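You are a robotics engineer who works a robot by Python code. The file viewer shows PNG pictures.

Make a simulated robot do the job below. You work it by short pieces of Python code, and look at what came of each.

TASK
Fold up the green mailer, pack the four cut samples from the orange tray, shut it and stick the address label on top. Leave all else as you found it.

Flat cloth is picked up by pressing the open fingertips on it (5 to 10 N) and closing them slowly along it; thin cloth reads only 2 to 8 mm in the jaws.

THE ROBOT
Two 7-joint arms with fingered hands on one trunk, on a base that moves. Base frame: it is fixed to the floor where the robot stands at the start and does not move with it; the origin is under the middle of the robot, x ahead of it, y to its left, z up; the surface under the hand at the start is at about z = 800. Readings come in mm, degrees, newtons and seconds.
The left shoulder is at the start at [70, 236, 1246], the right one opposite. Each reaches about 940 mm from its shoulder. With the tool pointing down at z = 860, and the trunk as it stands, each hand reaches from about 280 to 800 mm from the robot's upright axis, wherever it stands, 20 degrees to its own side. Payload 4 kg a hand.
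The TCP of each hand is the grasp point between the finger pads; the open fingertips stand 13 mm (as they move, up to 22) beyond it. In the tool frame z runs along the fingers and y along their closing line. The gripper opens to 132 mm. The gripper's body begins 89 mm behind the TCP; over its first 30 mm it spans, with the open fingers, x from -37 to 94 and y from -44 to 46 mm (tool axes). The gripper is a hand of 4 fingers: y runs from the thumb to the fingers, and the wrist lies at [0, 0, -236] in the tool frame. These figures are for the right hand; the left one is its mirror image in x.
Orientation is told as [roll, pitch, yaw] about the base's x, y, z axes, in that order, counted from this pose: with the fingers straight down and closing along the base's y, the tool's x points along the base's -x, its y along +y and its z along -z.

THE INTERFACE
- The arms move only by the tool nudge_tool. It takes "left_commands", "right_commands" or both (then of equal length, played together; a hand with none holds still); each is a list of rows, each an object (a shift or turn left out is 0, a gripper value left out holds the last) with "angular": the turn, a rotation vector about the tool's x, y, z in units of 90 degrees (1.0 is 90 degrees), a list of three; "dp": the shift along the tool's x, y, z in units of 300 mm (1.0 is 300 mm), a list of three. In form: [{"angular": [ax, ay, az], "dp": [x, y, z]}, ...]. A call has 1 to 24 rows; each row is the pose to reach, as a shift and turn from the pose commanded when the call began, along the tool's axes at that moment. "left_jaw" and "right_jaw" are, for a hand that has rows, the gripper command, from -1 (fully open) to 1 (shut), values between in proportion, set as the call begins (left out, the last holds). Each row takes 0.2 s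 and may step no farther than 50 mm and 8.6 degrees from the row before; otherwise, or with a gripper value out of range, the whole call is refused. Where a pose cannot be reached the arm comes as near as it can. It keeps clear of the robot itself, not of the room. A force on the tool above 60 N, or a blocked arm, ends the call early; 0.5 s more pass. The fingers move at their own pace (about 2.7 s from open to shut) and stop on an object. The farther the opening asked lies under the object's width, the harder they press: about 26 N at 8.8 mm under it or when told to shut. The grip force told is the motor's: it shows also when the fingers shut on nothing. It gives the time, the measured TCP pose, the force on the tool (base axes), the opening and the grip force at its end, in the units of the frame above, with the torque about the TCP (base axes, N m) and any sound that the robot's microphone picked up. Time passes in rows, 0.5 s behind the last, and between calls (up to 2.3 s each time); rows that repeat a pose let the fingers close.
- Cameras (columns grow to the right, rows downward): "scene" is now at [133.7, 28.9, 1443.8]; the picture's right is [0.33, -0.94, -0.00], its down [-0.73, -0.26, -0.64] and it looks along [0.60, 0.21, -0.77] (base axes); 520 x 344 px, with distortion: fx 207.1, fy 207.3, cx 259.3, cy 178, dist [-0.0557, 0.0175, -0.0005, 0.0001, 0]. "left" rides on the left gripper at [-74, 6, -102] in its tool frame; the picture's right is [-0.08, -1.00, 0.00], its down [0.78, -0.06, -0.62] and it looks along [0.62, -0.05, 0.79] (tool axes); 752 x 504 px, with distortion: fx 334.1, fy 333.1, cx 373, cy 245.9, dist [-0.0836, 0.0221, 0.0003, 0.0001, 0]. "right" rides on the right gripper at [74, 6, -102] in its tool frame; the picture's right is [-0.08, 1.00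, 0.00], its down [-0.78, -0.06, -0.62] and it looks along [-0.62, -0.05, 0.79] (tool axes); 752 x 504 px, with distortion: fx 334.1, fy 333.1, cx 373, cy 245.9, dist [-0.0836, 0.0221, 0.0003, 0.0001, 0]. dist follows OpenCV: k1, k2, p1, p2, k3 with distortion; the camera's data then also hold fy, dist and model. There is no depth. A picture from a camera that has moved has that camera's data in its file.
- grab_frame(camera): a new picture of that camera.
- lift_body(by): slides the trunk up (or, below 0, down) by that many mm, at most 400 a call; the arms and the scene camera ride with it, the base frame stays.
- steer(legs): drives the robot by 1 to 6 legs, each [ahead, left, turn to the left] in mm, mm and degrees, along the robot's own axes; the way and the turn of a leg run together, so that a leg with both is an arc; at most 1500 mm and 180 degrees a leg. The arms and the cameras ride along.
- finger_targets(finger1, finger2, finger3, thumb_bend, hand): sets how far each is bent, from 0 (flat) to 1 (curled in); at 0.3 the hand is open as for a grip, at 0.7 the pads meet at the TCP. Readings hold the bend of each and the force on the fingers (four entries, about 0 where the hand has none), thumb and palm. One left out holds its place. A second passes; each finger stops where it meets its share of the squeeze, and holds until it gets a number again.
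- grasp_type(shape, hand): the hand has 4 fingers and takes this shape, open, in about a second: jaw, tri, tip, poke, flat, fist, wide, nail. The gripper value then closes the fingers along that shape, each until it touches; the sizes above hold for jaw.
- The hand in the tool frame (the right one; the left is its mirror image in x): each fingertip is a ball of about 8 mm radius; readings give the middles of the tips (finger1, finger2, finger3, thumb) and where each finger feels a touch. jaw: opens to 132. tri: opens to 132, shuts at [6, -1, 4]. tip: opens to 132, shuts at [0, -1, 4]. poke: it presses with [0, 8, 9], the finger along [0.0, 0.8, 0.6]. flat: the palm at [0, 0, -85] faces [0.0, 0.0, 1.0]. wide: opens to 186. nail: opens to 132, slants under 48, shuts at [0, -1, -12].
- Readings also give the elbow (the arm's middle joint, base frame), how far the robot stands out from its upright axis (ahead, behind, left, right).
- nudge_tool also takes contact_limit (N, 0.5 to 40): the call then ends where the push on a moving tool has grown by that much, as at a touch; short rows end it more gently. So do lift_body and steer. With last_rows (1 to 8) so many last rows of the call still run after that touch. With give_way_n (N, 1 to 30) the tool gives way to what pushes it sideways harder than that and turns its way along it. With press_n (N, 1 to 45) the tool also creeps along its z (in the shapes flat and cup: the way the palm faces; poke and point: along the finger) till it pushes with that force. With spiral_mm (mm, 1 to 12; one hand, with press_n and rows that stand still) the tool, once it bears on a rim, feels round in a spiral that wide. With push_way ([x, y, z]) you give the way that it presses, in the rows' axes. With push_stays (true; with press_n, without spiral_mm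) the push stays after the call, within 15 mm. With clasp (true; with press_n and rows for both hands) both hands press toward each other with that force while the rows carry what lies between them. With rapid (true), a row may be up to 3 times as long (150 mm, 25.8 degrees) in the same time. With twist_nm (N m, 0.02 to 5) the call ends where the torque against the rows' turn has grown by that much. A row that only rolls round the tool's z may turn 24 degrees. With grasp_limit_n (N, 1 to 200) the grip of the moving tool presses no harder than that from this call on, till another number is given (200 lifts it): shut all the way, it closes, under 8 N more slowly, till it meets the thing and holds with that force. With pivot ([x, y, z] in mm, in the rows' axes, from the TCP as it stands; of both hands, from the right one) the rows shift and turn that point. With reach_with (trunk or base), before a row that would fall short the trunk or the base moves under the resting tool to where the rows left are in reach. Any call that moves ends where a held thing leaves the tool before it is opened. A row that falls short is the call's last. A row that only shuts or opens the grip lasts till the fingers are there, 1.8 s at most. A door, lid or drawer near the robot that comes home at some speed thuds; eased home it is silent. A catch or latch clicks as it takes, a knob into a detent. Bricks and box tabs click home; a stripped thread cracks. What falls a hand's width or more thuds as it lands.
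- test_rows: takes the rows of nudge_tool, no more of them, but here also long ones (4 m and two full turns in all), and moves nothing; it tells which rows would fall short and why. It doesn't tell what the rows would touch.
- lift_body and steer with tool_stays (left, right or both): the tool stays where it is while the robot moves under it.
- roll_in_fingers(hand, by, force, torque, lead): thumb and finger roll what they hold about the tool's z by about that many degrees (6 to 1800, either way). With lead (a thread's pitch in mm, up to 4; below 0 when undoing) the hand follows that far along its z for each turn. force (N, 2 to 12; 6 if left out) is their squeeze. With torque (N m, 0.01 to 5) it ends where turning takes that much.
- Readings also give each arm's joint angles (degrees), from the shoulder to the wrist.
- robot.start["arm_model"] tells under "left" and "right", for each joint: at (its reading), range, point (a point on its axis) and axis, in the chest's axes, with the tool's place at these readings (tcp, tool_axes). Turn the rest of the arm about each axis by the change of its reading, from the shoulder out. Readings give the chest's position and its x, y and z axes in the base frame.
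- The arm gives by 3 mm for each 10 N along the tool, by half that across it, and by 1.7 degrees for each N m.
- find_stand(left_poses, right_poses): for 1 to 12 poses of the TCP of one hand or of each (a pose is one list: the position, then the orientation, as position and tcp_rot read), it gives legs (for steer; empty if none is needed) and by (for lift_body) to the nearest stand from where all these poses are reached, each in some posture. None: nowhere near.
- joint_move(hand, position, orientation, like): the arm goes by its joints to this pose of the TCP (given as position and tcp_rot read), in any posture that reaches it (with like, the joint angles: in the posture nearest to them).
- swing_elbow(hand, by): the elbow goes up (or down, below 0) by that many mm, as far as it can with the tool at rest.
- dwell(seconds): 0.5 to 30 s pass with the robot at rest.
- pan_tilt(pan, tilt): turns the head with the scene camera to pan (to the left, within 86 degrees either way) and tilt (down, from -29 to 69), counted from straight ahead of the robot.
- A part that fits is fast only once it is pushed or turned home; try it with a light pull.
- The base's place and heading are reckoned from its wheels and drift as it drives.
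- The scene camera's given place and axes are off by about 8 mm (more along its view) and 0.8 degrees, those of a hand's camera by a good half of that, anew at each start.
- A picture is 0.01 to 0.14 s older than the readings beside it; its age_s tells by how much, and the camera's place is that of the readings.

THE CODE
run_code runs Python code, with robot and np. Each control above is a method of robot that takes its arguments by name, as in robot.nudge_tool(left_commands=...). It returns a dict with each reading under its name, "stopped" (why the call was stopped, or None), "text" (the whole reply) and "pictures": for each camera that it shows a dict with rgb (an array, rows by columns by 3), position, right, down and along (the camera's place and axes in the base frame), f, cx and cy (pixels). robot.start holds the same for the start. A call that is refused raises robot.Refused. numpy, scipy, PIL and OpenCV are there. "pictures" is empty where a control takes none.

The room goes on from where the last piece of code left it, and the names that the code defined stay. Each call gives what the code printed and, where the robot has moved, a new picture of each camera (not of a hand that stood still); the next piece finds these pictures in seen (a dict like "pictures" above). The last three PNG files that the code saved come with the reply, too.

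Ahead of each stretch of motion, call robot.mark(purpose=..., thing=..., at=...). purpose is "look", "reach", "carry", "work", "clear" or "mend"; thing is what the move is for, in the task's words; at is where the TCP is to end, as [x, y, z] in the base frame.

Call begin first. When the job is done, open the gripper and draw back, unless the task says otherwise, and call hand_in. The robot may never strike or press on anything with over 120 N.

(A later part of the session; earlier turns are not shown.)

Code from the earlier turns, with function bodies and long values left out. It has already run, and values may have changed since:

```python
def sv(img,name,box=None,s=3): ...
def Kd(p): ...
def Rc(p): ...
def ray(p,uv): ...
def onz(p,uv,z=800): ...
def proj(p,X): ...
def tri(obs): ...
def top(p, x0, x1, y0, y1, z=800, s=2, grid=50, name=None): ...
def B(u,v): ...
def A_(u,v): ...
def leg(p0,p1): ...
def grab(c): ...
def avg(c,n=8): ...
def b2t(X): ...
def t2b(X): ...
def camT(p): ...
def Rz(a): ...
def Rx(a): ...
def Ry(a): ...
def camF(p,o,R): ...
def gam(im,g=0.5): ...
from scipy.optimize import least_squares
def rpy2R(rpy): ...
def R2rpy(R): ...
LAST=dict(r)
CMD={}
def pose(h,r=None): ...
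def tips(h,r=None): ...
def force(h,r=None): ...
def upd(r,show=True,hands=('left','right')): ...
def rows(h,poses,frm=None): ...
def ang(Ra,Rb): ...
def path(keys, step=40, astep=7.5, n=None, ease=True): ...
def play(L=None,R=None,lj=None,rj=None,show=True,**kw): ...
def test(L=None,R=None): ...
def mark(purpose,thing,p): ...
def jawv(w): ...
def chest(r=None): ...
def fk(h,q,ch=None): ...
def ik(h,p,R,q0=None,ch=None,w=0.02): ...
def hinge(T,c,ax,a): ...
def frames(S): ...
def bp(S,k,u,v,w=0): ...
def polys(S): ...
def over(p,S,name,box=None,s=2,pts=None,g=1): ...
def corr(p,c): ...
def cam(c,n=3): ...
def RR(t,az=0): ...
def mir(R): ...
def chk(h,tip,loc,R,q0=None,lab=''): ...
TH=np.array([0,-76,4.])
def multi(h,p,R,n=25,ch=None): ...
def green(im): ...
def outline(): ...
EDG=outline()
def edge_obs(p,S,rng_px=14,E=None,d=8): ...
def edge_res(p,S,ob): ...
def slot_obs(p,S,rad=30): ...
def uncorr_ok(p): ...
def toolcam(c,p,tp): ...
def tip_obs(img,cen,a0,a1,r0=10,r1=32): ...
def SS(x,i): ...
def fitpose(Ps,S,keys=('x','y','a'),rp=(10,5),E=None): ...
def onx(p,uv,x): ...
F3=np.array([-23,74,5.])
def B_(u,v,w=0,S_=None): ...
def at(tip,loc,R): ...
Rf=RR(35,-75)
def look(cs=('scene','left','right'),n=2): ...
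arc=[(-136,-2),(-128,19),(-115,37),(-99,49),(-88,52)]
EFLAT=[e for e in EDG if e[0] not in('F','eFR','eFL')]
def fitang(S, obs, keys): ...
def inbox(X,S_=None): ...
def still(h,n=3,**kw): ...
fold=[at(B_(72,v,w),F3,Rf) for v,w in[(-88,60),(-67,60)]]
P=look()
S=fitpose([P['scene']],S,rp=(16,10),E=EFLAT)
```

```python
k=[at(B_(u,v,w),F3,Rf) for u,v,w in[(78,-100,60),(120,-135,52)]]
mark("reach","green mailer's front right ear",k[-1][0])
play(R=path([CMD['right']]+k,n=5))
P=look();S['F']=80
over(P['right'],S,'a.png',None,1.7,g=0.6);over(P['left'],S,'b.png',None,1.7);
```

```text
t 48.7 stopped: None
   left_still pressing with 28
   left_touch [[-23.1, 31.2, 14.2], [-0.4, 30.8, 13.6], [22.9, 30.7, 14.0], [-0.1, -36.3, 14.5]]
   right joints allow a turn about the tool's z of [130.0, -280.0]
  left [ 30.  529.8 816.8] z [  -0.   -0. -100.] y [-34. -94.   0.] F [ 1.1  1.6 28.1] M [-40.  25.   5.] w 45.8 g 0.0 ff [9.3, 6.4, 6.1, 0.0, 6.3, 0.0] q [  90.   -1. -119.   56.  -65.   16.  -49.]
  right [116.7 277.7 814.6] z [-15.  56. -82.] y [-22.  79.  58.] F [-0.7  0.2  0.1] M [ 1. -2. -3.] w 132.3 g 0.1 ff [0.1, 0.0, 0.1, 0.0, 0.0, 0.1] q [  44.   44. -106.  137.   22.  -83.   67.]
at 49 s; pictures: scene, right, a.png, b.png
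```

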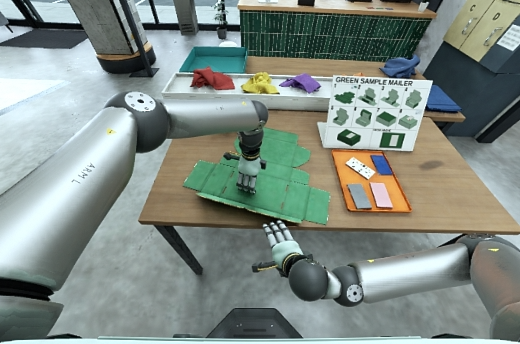

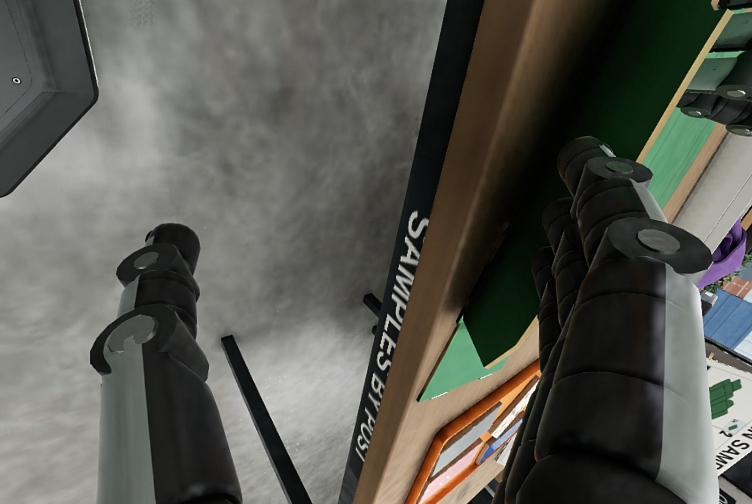

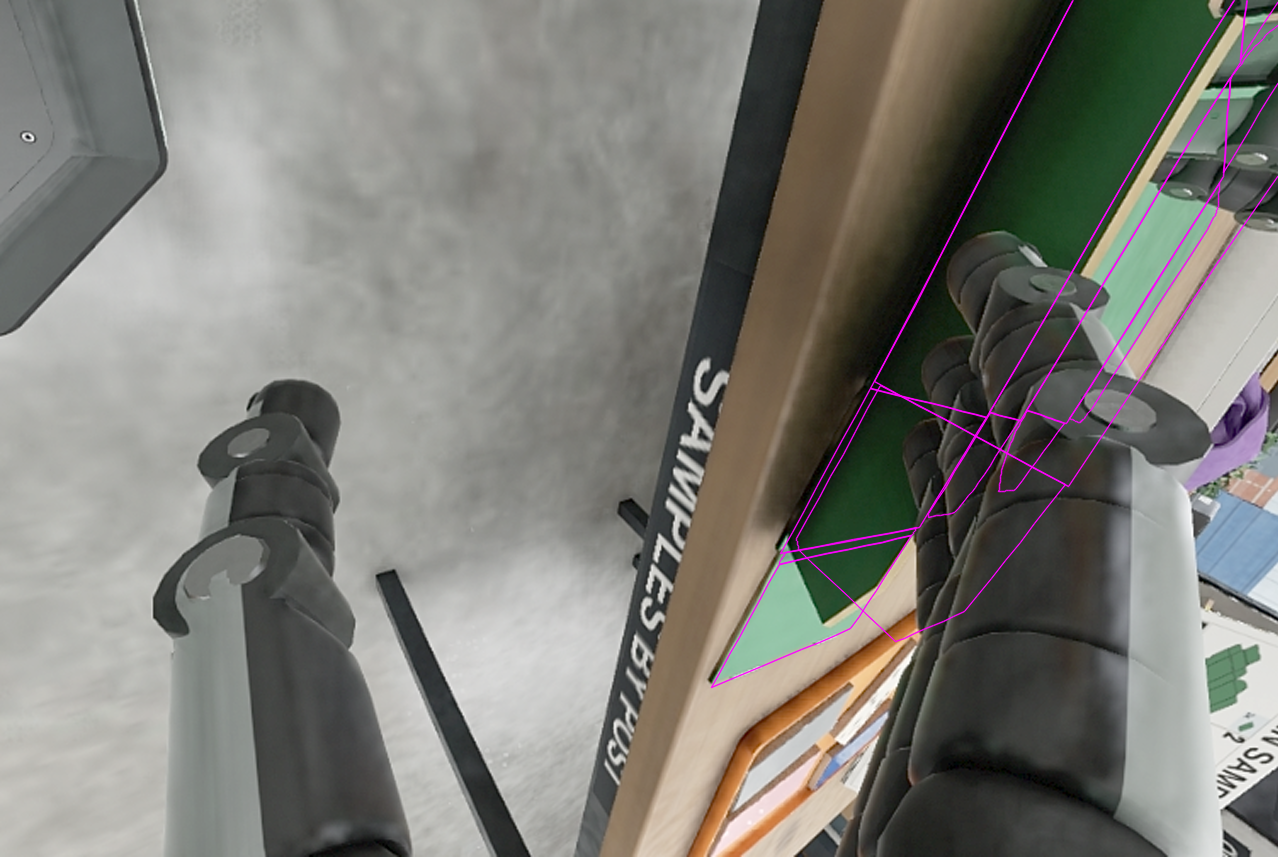

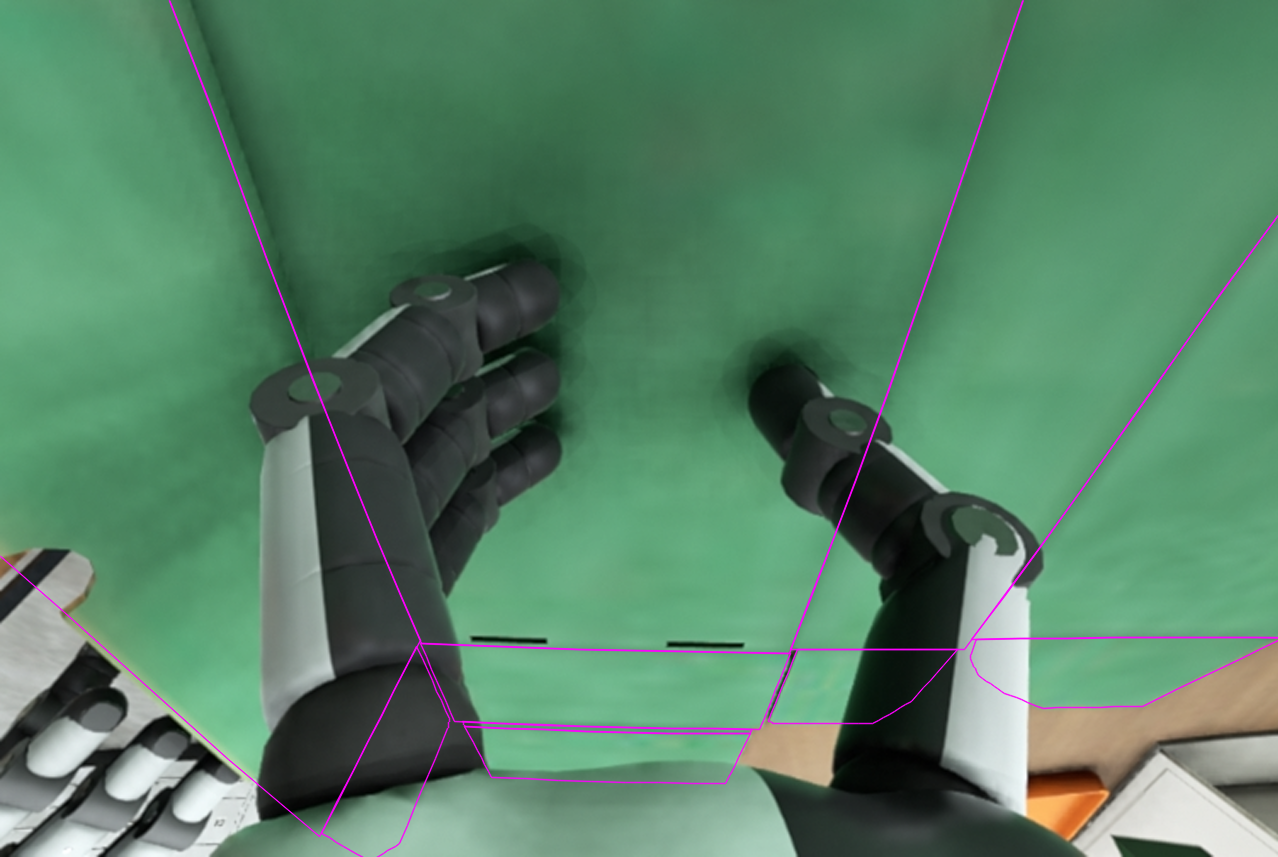

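```python
S=fitang(S,[(P['right'],'eFR',(189,-135),(823/1.7,622/1.7)),(P['left'],'F',(10,-151),(63/1.7,612/1.7))],['F'])
P=look();over(P['right'],S,'a.png',None,1.7,g=0.6);over(P['scene'],S,'b.png',(150,100,370,260),6);
print(inbox(tips('right')))
```

```text
{'F': 50.5} [ 3.6  5.9 -8.2 -1.7]
[[  80.6 -160.2   50. ]
 [ 100.2 -148.5   49.3]
 [ 119.5 -136.4   49.8]
 [ 164.8 -252.5  -34.9]]
at 49 s; pictures: a.png, b.png
```

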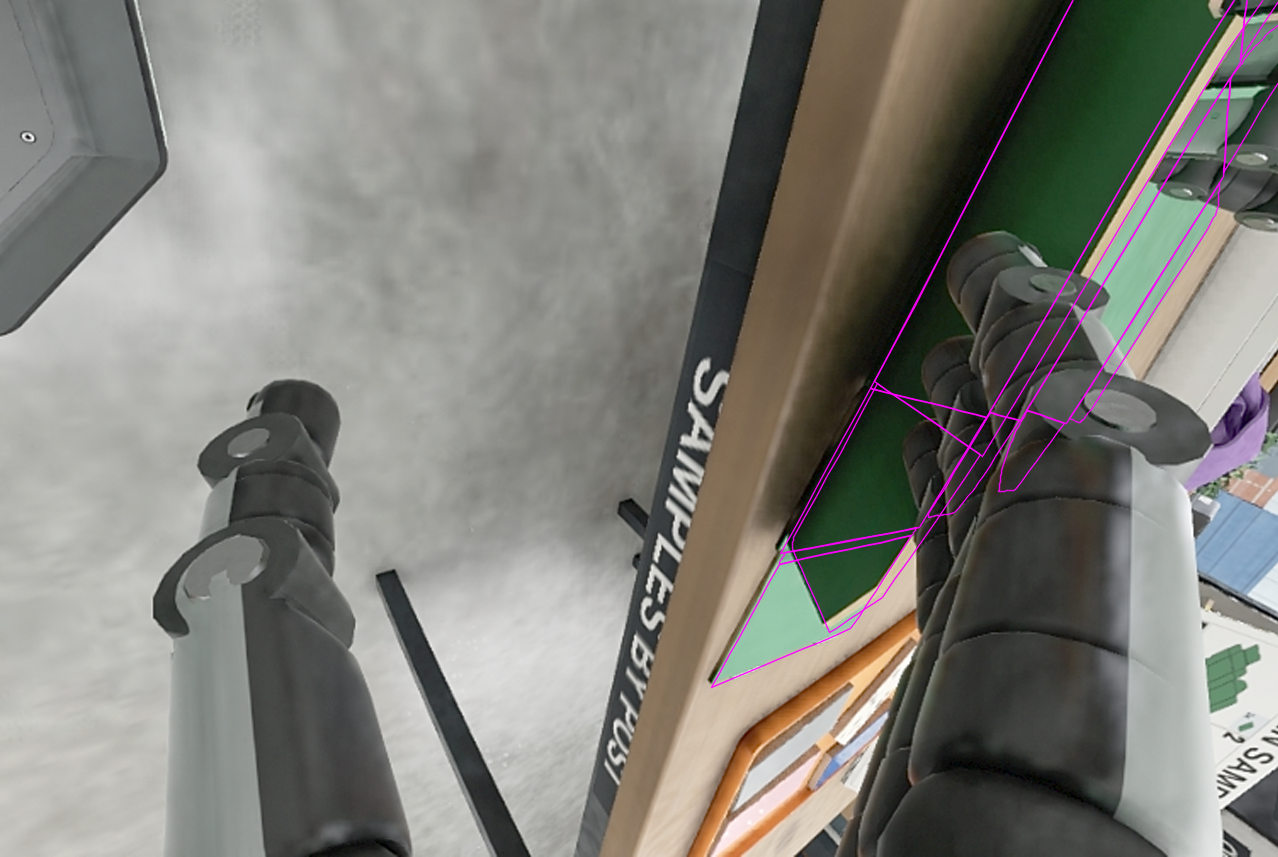

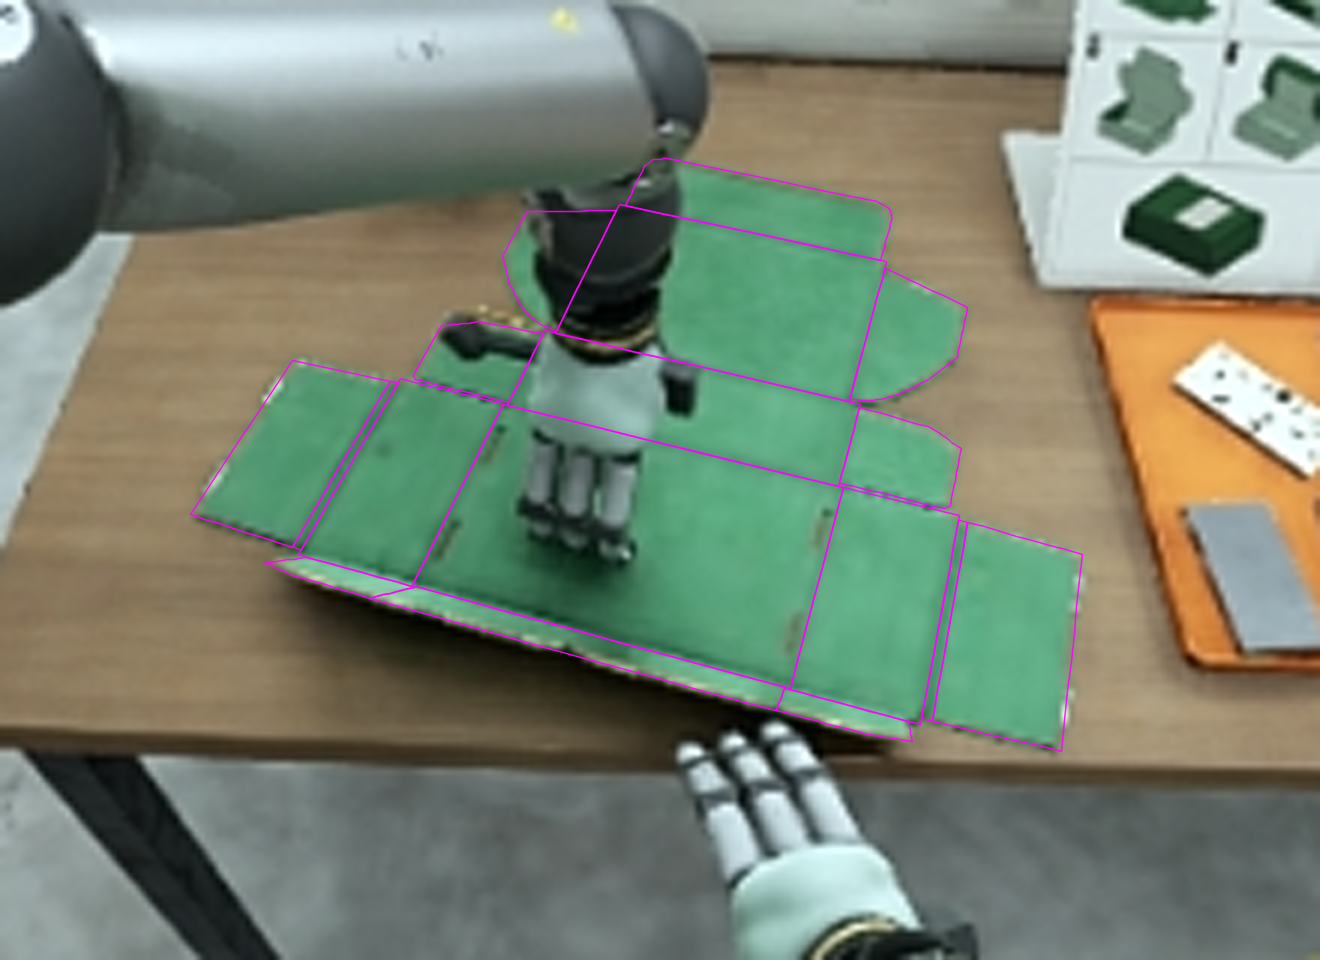

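```python
def cmd_from_load(h):
    # the commanded pose under load: the arm gives 0.3 mm/N along the tool, 0.15 across
    p,R=pose(h);f=R.T@force(h);return (p-R@(f*[.15,.15,.3]),R)
CMD['left']=cmd_from_load('left');p0,R0=CMD['left'];print(p0,pose('left')[0])
ph=B_(-27,50,22)
pl=path([(p0,R0),(p0+[1,3,17],R0),(ph+[0,0,2],R0),(ph,R0)],n=6)
def wallF(th,u=52,r=56,off=12.5):
    t=np.radians(th);return B_(u,-77.5-r*np.cos(t)-off*np.sin(t),r*np.sin(t)-off*np.cos(t))
pr=path([CMD['right'],at(B_(85,-140,36),F3,Rf),at(wallF(44,60),F3,Rf)],n=6)
fold=[at(wallF(th,52),F3,RR(35-17*(th-44)/104,-75)) for th in np.linspace(57,148,8)]
test(R=pr+fold)
mark("work","green mailer's base (hold it down)",ph)
play(L=pl,R=pr)
r=still('left',4,press_n=25,push_stays=True)
print(inbox(tips('left')))
```

```text
[ 29.8 529.5 808.4] [ 30.  529.8 816.8]
every row is in reach
right fingertips at the last pose, as now bent (base frame): [[846.0, -279.0, 845.0], [867.0, -270.0, 845.0], [888.0, -262.0, 845.0], [922.0, -403.0, 800.0]]
t 51.0 stopped: None
   left joints allow a turn about the tool's z of [140.0, -260.0]
   right joints allow a turn about the tool's z of [150.0, -300.0]
  left [ 32.7 563.4 820.5] z [   0.    0. -100.] y [-34. -94.  -0.] F [-0.  -0.3 -0.7] M [ 0.  0. -2.] w 46.3 g 0.0 ff [0.0, 0.1, 0.1, 0.0, 0.1, 0.0] q [  89.   -7. -123.   43.  -65.   23.  -55.]
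  right [ 59.3 302.7 794.5] z [-15.  56. -82.] y [-22.  79.  58.] F [-0.2  0.3 -0.6] M [ 2. -1. -2.] w 132.3 g 0.0 ff [0.0, 0.0, 0.0, 0.0, 0.0, 0.0] q [ 37.  33. -97. 127.  22. -84.  61.]
t 52.0 stopped: None
   left_mean force [0.0, -1.59, 13.94]
   left_still pressing with 25
   left_touch [[-23.6, 30.7, 13.4], [-0.2, 32.3, 14.2], [22.5, 31.3, 13.5], [0.0, -36.0, 14.3]]
   right_mean force [-0.1, -0.28, 0.02]
   left joints allow a turn about the tool's z of [130.0, -260.0]
  left [ 33.  562.8 817.4] z [   0.    0. -100.] y [-34. -94.  -0.] F [ 0.1 -2.  26.3] M [-35.  14.  -4.] w 47.0 g 0.1 ff [6.1, 7.1, 6.3, 0.1, 6.6, 0.1] q [  88.   -8. -125.   40.  -65.   25.  -56.]
  right [ 59.5 299.5 795.9] z [-15.  56. -82.] y [-22.  79.  58.] F [ 1.  -0.   0.1] M [ 3. -1.  0.] w 132.3 g 0.0 ff [0.0, 0.0, 0.0, 0.0, 0.1, 0.0] q [ 36.  33. -96. 127.  22. -84.  61.]
[[-52.9  17.5   8.7]
 [-29.8  15.5   8.5]
 [ -7.1  15.8   9.2]
 [-26.1  80.1  10.5]]
at 52 s; pictures: scene, right, left
```

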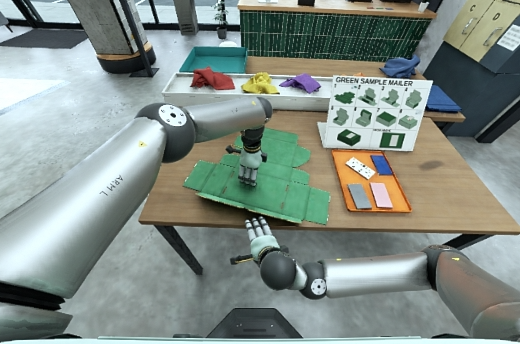

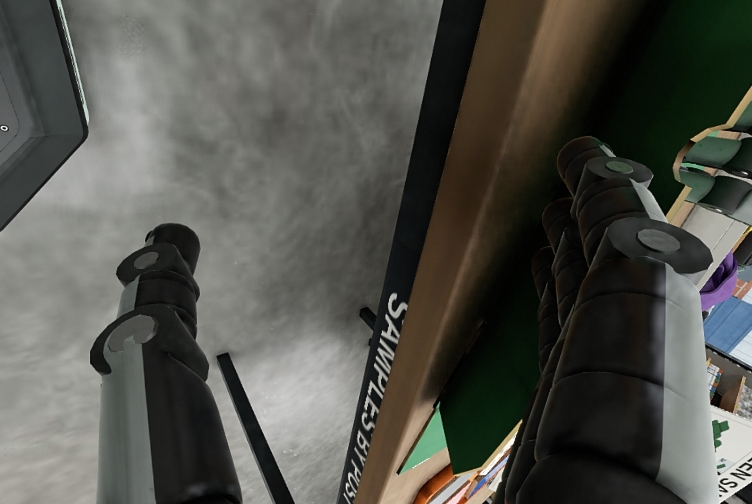

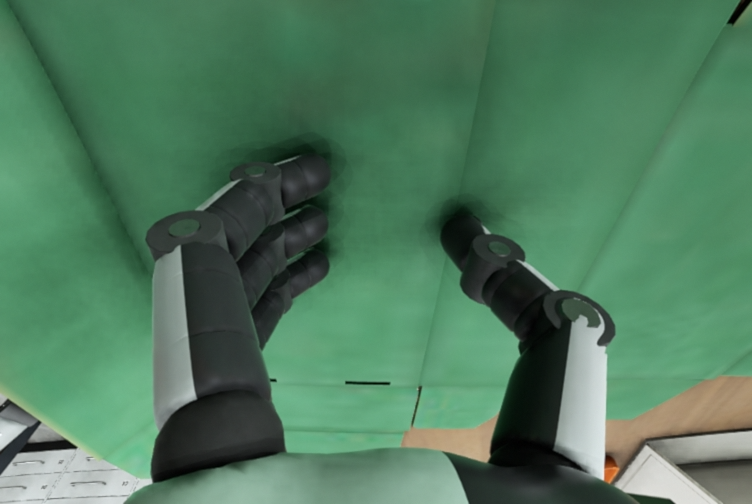

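```python
mark("work","green mailer's front wall",fold[-1][0])
play(R=path([CMD['right']]+fold,n=14))
P=look();S=fitpose([P['scene']],S,rp=(16,10),E=EFLAT);S['F']=147
print(inbox(tips('left')),inbox(tips('right')))
over(P['right'],S,'a.png',None,1.7,g=0.6);over(P['left'],S,'b.png',None,1.7);
```

```text
t 55.4 stopped: None
   left_still pressing with 25
   left_touch [[-22.4, 30.4, 13.7], [0.5, 31.6, 14.0], [21.9, 30.9, 14.6], [-0.2, -36.9, 14.0]]
   right_touch [None, None, [-28.6, 84.3, 10.5], None]
   right joints allow a turn about the tool's z of [190.0, -200.0]
  left [ 32.9 562.5 817.6] z [  -0.   -0. -100.] y [-34. -94.   0.] F [ 1.6  0.  25.3] M [-39.  24.   0.] w 46.1 g 0.2 ff [6.9, 8.1, 4.1, 0.0, 5.5, 0.0] q [  88.   -9. -125.   39.  -65.   25.  -56.]
  right [ 78.2 380.  829.2] z [ -9.  31. -95.] y [-25.  91.  32.] F [-1.5 -4.6  2.1] M [26. -1.  9.] w 132.3 g 0.1 ff [0.0, 0.0, 4.2, 0.0, 0.0, 0.1] q [  11.   10.  -45.  117.   27. -103.    6.]
fit {'x': 46.5, 'y': 509.2, 'a': -16.6} [94] rms 0.23
[[-53.   17.1   9.1]
 [-29.8  16.5   9. ]
 [ -7.1  15.4   9.5]
 [-26.4  79.7  10. ]] [[  10.   -66.2   45. ]
 [  29.6  -54.6   44.6]
 [  47.3  -40.1   46.4]
 [ 104.8 -175.1   -2.5]]
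at 55 s; pictures: scene, right, a.png, b.png
```

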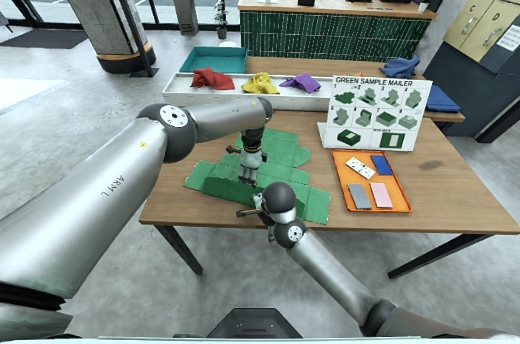

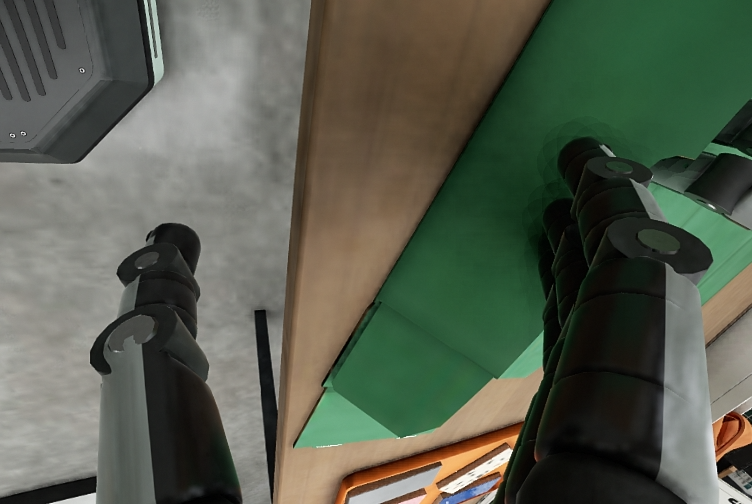

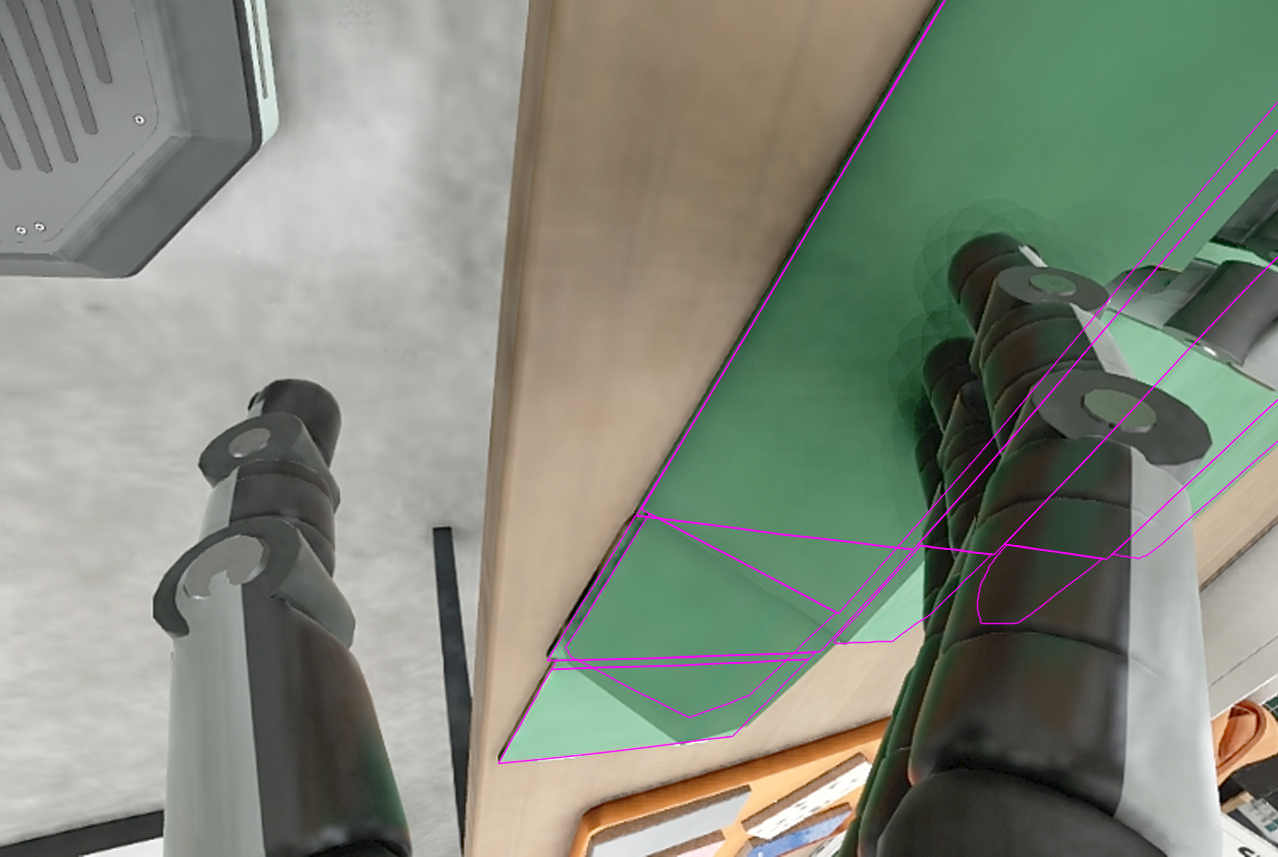

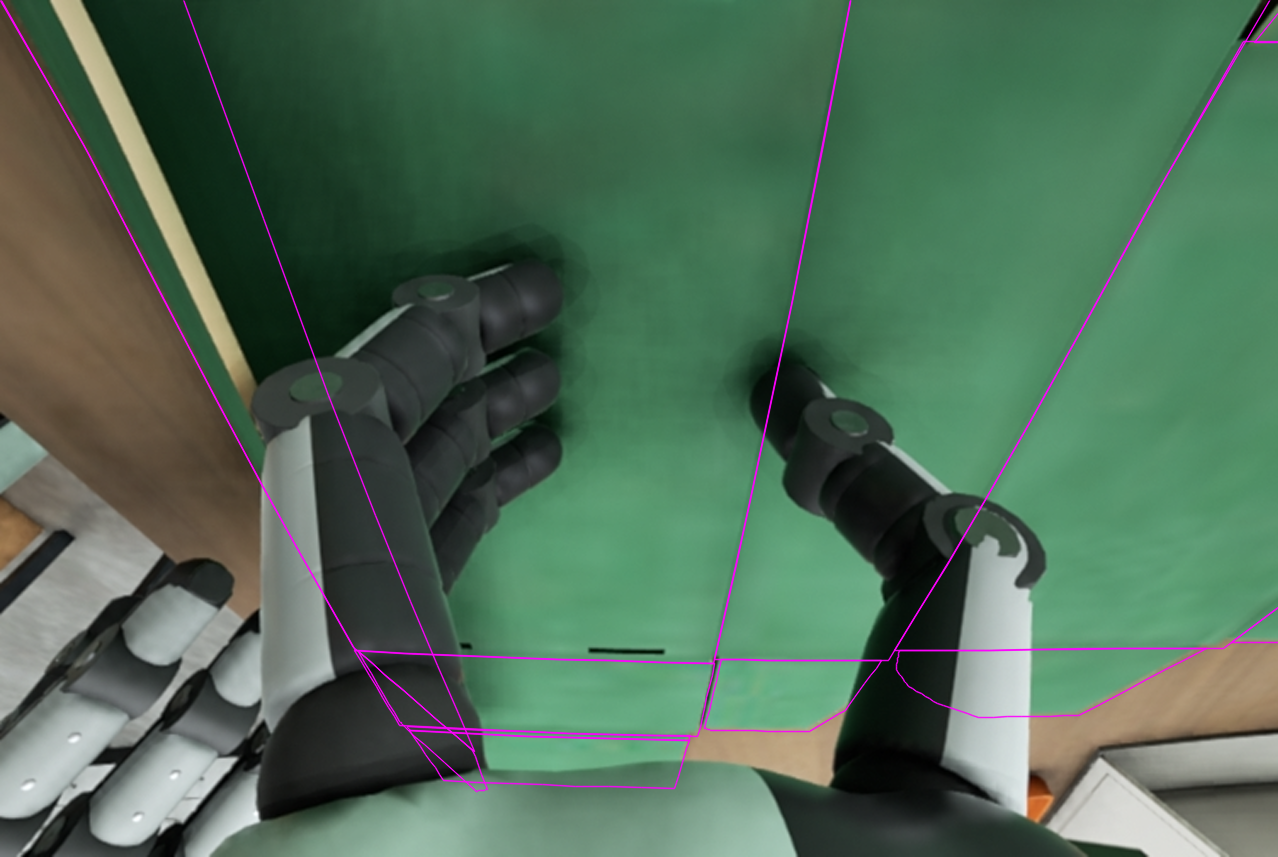

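```python
S=fitang(S,[(P['right'],'eFR',(189,-135,-2),(683/1.7,743/1.7)),(P['right'],'F',(116,-151,-2),(846/1.7,643/1.7))],['F'])
d=149-S['F']
R_=CMD['right'][1]
tgt=at(wallF(148+d,52),F3,R_)
mark("work","green mailer's front wall",tgt[0])
play(R=path([CMD['right'],tgt],n=3))
P=look();S['F']=149
print(inbox(tips('right')))
over(P['right'],S,'a.png',None,1.7,g=0.6);over(P['left'],S,'b.png',None,1.7);
```

```text
{'F': 137.0} [-0.6 -0.4 -3.4 -0.1]
t 56.5 stopped: None
   left_still pressing with 25
   left_touch [[-22.9, 30.2, 13.9], [0.0, 30.9, 14.0], [23.4, 29.3, 14.6], [-0.5, -36.8, 13.5]]
   right_touch [None, None, [-27.3, 83.3, 9.5], None]
   right joints allow a turn about the tool's z of [190.0, -190.0]
  left [ 32.5 561.  816. ] z [  -0.   -0. -100.] y [-34. -94.   0.] F [-0.2  2.2 25.8] M [-47.  28.  -4.] w 45.4 g 0.0 ff [8.7, 8.7, 4.1, 0.1, 2.9, 0.0] q [  88.   -9. -126.   38.  -65.   26.  -56.]
  right [ 79.7 383.4 823.9] z [ -9.  34. -94.] y [-25.  90.  35.] F [ -1.3 -12.4  12.5] M [128. -10.   2.] w 132.3 g 0.1 ff [0.1, 0.0, 16.8, 0.1, 0.0, 0.1] q [  11.   10.  -45.  116.   27. -100.    5.]
[[  10.5  -63.2   41.5]
 [  30.1  -51.5   41.2]
 [  48.2  -38.3   41.4]
 [ 105.2 -170.5   -9.7]]
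at 56 s; pictures: scene, right, a.png, b.png
```

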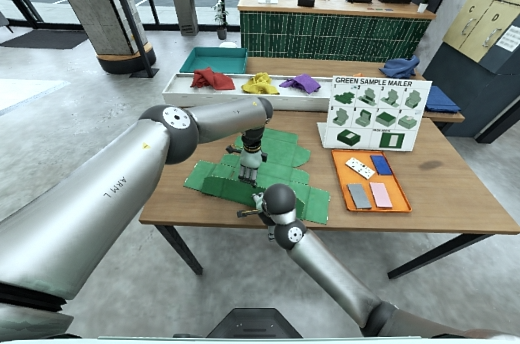

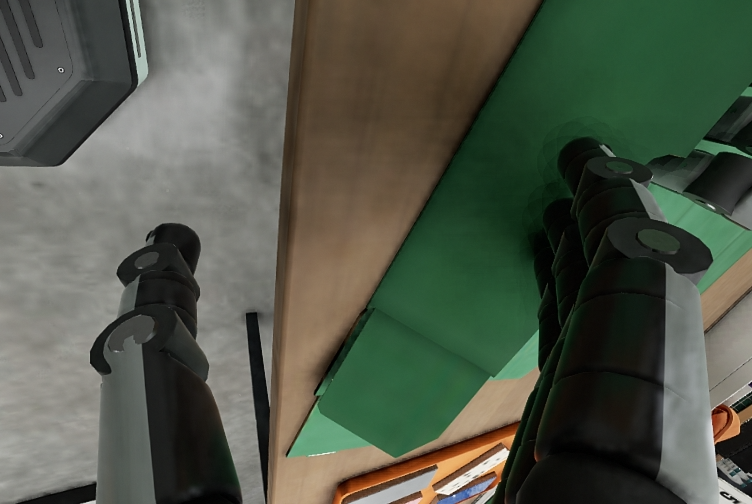

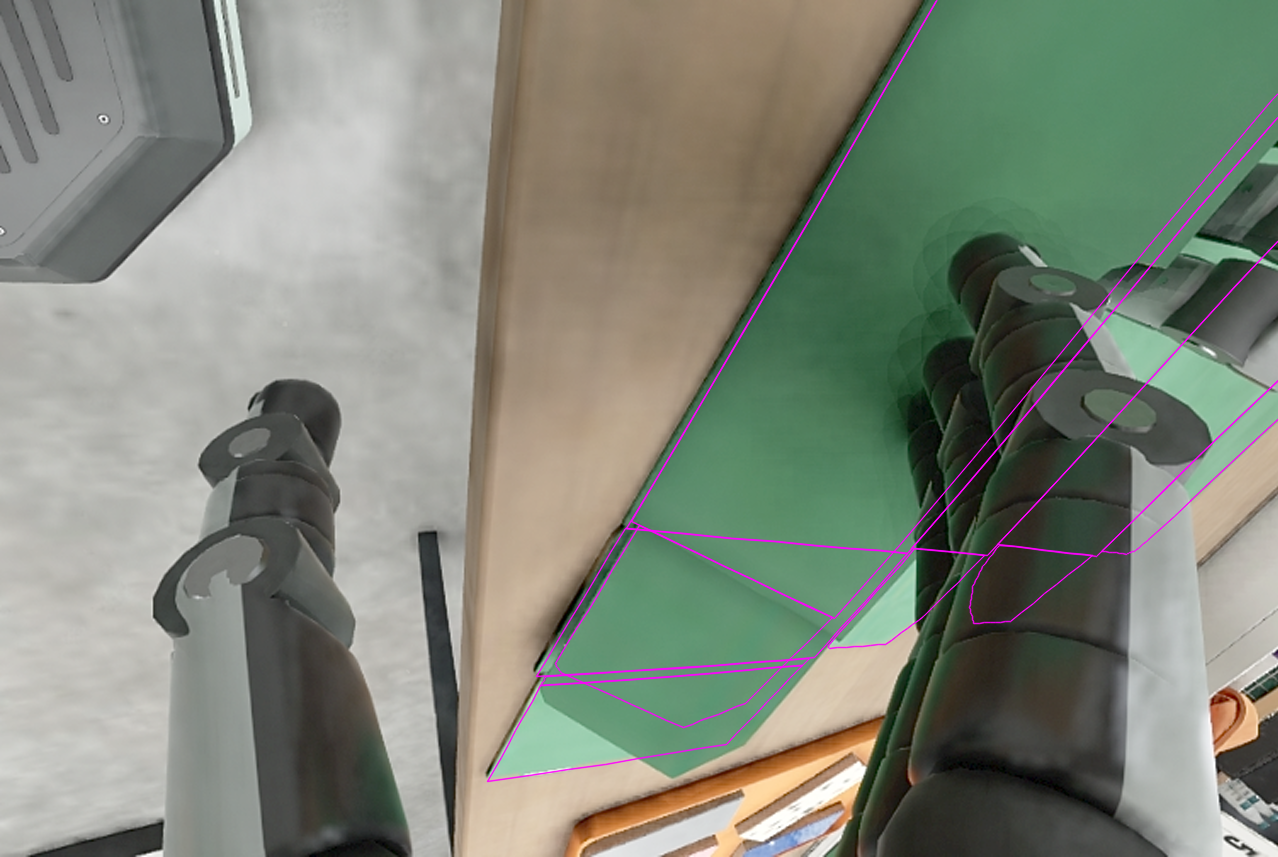

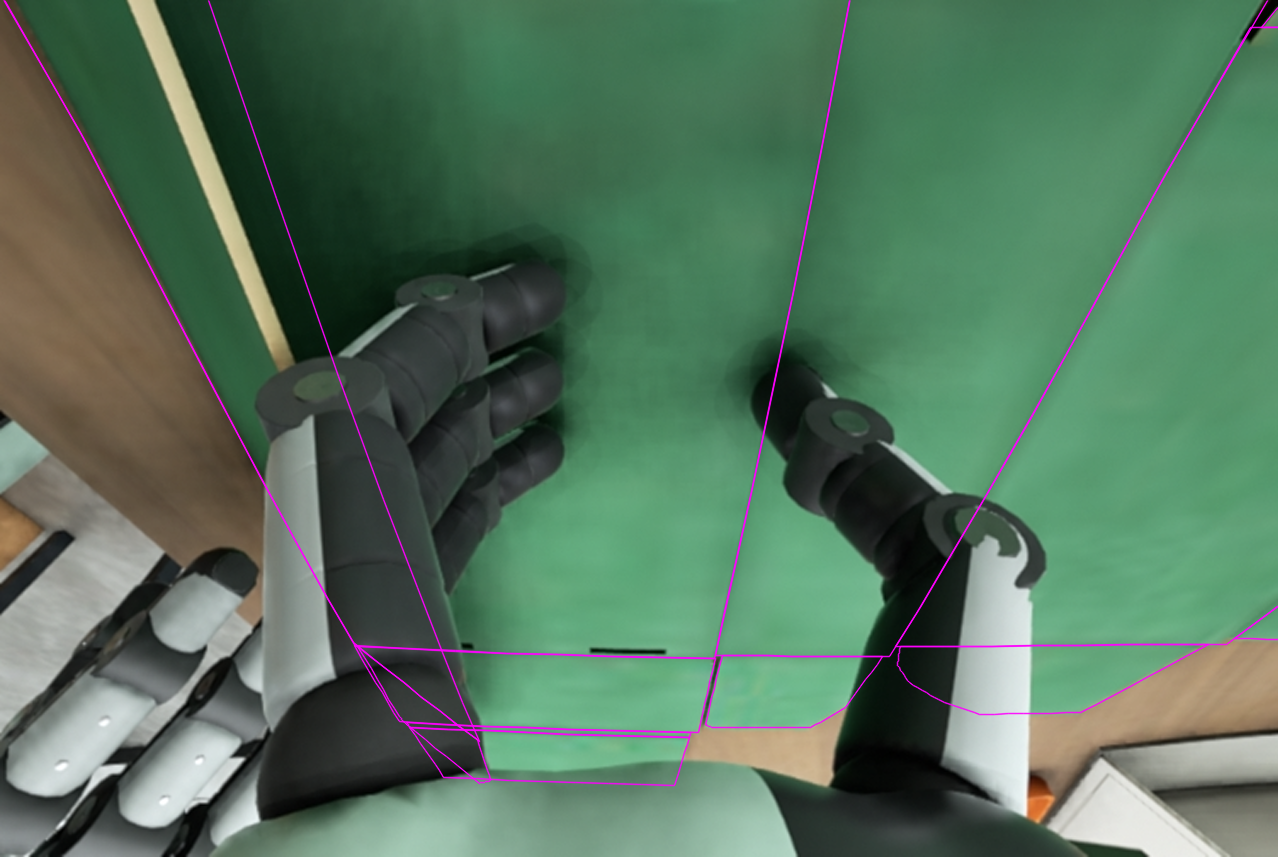

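```python
R_=CMD['right'][1]
Rb=RR(6,0)
k=[at(wallF(125,54,60),F3,RR(20,-74)),at(wallF(92,60,66),F3,RR(20,-70)),at(B_(95,-112,105),F3,RR(14,-58)),(np.array([300,420,930.]),RR(8,-25)),(np.array([385,560,900.]),Rb)]
pr=path([CMD['right']]+k,step=35)
test(R=pr);print(len(pr));print(np.array([np.r_[inbox(p+R@F3),inbox(p+R@TH)] for p,R in pr]))
```

```text
right hand would fall short: row 5, 6, 7, 8, 9, 10, 11, 12, 13, 14, 15, 16 (row 5: joint 6 at its end (1 is at the shoulder); short by 29.0 mm and 6.0 degrees; another posture of the arm reaches the last pose; with reach_with the robot looks for a place from which the rows are in reach)
right fingertips at the last pose, as now bent (base frame): [[1102.0, -156.0, 904.0], [1099.0, -133.0, 905.0], [1095.0, -110.0, 905.0], [1247.0, -114.0, 890.0]]
16
[[  52.7  -46.8   51.6  109.1 -178.8    2.5]
 [  57.3  -72.8   61.8  118.9 -202.    11.5]
 [  62.6  -96.2   72.4  134.3 -221.3   24.9]
 [  80.9 -109.9   94.2  165.8 -229.    53.6]
 [ 100.  -110.6  107.6  197.4 -221.6   73. ]
 [ 118.3  -98.6  115.8  226.6 -199.9   83.6]
 [ 138.1  -77.5  122.7  256.4 -167.9   93.2]
 [ 158.   -50.4  128.   285.1 -128.7  101.1]
 [ 176.3  -21.   131.2  311.1  -86.4  107.1]
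 [ 191.8    7.1  132.3  332.8  -44.9  110.9]
 [ 203.5   31.1  131.3  349.1   -7.2  111.9]
 [ 212.9   55.3  128.   361.5   30.4  109.6]
 [ 220.3   79.8  122.4  370.6   67.7  105. ]
 [ 225.9  103.6  115.2  376.8  103.6   98.9]
 [ 229.8  126.   107.3  380.4  137.    91.8]
 [ 232.3  146.3   99.3  381.9  166.9   84.6]]
at 56 s; pictures: scene
```

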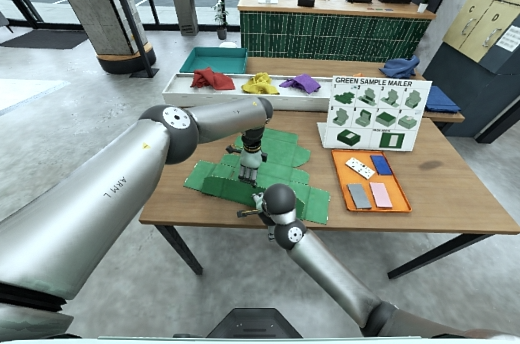

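```python
k=[at(wallF(125,54,60),F3,RR(22,-74)),at(wallF(92,60,66),F3,RR(27,-70)),at(B_(95,-118,115),F3,RR(32,-60))]
pr=path([CMD['right']]+k,step=35)
t=test(R=pr)
q=np.array(LAST['right_joint angles'])
for p_,R_ in pr: q,e=ik('right',p_,R_,q,w=0.1)
print(q,e)
pst=np.array([385,545,930.])
q2,e=ik('right',pst,Rb,[90,30,-110,80,-60,20,60],w=0.1);print(q2,e)
for s_ in np.linspace(0,1,9):
    p_,R_,pts=fk('right',q+(q2-q)*s_);print((p_+R_@F3).round(),(p_+R_@TH).round(),pts[3].round())
```

```text
every row is in reach
right fingertips at the last pose, as now bent (base frame): [[881.0, -377.0, 919.0], [900.0, -363.0, 919.0], [917.0, -348.0, 920.0], [977.0, -464.0, 840.0]]
[ -6.4  20.5 -41.9 141.7  31.9 -92.8 -13.7] 0.048272851085322026
[ 104.8   36.8 -123.    67.7  -68.9   25.1   31.8] 0.020870606889172565
[104. 369. 918.] [148. 247. 840.] [388. -33. 915.]
[ 17. 421. 959.] [ 92. 344. 852.] [397.  43. 924.]
[-70. 433. 975.] [ 29. 409. 862.] [406. 114. 950.]
[-126.  424.  949.] [-16. 448. 848.] [415. 176. 990.]
[-127.  422.  891.] [-11. 478. 809.] [ 426.  225. 1044.]
[-64. 446. 834.] [ 57. 514. 772.] [ 437.  260. 1106.]
[ 48. 492. 813.] [182. 550. 769.] [ 449.  279. 1174.]
[183. 538. 848.] [330. 566. 821.] [ 461.  282. 1242.]
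[311. 568. 933.] [460. 545. 918.] [ 474.  268. 1308.]
at 56 s; pictures: scene
```

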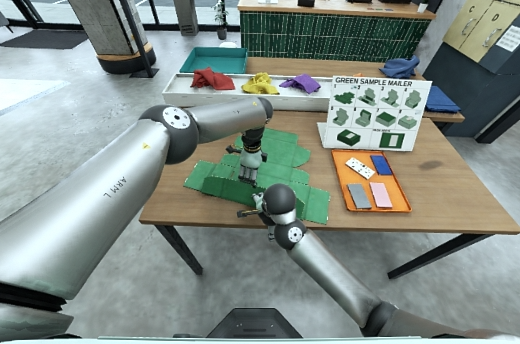

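```python
for mid in ([(np.array([290,400,900.]),RR(35,-20)),(np.array([385,545,900.]),RR(25,0))],[(np.array([300,400,900.]),RR(35,-20)),(np.array([385,545,900.]),RR(8,0))],[(np.array([300,400,900.]),RR(40,-10)),(np.array([385,545,900.]),RR(15,0))]):
    pr=path([CMD['right']]+k+mid,step=35);print(len(pr));t=test(R=pr)
```

```text
16
right hand would fall short: row 8, 9, 10, 11, 12, 13, 14, 15, 16 (row 8: joint 6 at its end (1 is at the shoulder); short by 20.0 mm and 4.0 degrees; another posture of the arm reaches the last pose; with reach_with the robot looks for a place from which the rows are in reach)
right fingertips at the last pose, as now bent (base frame): [[1109.0, -170.0, 928.0], [1106.0, -147.0, 929.0], [1102.0, -125.0, 929.0], [1241.0, -130.0, 866.0]]
16
right hand would fall short: row 8, 9, 10, 11, 12, 13, 14, 15, 16 (row 8: joint 6 at its end (1 is at the shoulder); short by 20.0 mm and 3.0 degrees; another posture of the arm reaches the last pose; with reach_with the robot looks for a place from which the rows are in reach)
right fingertips at the last pose, as now bent (base frame): [[1104.0, -171.0, 907.0], [1101.0, -148.0, 907.0], [1097.0, -125.0, 907.0], [1248.0, -129.0, 887.0]]
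16
right hand would fall short: row 8, 9, 10, 11, 12, 13, 14, 15, 16 (row 8: joint 6 at its end (1 is at the shoulder); short by 34.0 mm and 7.0 degrees; another posture of the arm reaches the last pose; with reach_with the robot looks for a place from which the rows are in reach)
right fingertips at the last pose, as now bent (base frame): [[1105.0, -170.0, 916.0], [1102.0, -148.0, 916.0], [1098.0, -125.0, 916.0], [1246.0, -129.0, 878.0]]
at 56 s; pictures: scene
```

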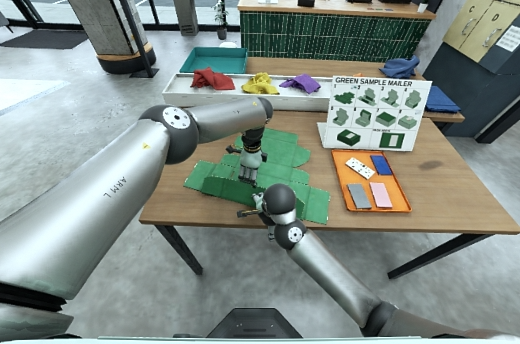

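```python
k=[at(wallF(125,54,60),F3,RR(22,-74)),at(wallF(92,60,66),F3,RR(27,-70)),at(B_(100,-118,110),F3,RR(30,-56))]
pr=path([CMD['right']]+k,step=30)
mark("clear","green mailer's front wall",pr[-1][0])
play(R=pr)
r=upd(robot.swing_elbow(hand='right',by=300));print(b2t(r['right_elbow']))
P=look();S['F']=80
over(P['right'],S,'a.png',None,1.7,g=0.6);over(P['left'],S,'b.png',None,1.7);over(P['scene'],S,'c.png',(150,100,370,260),6);
```

```text
t 58.7 stopped: None
   left_still pressing with 25
   left_touch [[-22.4, 31.1, 14.4], [0.6, 31.4, 13.7], [23.2, 31.4, 14.3], [-0.3, -35.9, 13.6]]
   right joints allow a turn about the tool's z of [200.0, -150.0]
  left [ 32.8 562.5 817.7] z [  -0.   -0. -100.] y [-34. -94.   0.] F [ 0.8 -2.1 26.8] M [-36.  13.  -2.] w 46.2 g 0.0 ff [5.6, 8.0, 5.7, 0.0, 7.3, 0.1] q [  88.   -9. -125.   39.  -65.   25.  -56.]
  right [124.6 297.4 881.6] z [-28.  42. -87.] y [-49.  71.  50.] F [-0.3  0.5  0.6] M [0. 0. 1.] w 132.3 g 0.0 ff [0.0, 0.1, 0.1, 0.0, 0.1, 0.0] q [-10.  16. -37. 143.  33. -96. -25.]
t 60.3 stopped: None
   left_still pressing with 25
   left_touch [[-23.4, 31.2, 15.1], [-0.2, 31.0, 15.3], [22.3, 31.2, 14.4], [-0.8, -36.1, 13.7]]
   right hand out of reach, approached as far as the arm can row 1
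  left [ 32.9 562.4 817.9] z [  -0.   -0. -100.] y [-34. -94.   0.] F [-0.7 -3.  23.8] M [-36.  20.  -1.] w 45.0 g 0.1 ff [6.6, 7.8, 4.5, 0.1, 5.4, 0.0] q [  88.   -9. -125.   39.  -65.   25.  -56.]
  right [125.1 298.3 881.4] z [-28.  42. -86.] y [-49.  71.  51.] F [ 0.1 -0.4  0. ] M [-1.  1.  3.] w 132.3 g 0.0 ff [0.0, 0.1, 0.0, 0.0, 0.0, 0.0] q [ 25.  35. -78. 142.  83. -98. -32.]
[459.5 114.4 979.2]
at 60 s; pictures: scene, right, a.png, b.png, c.png
```

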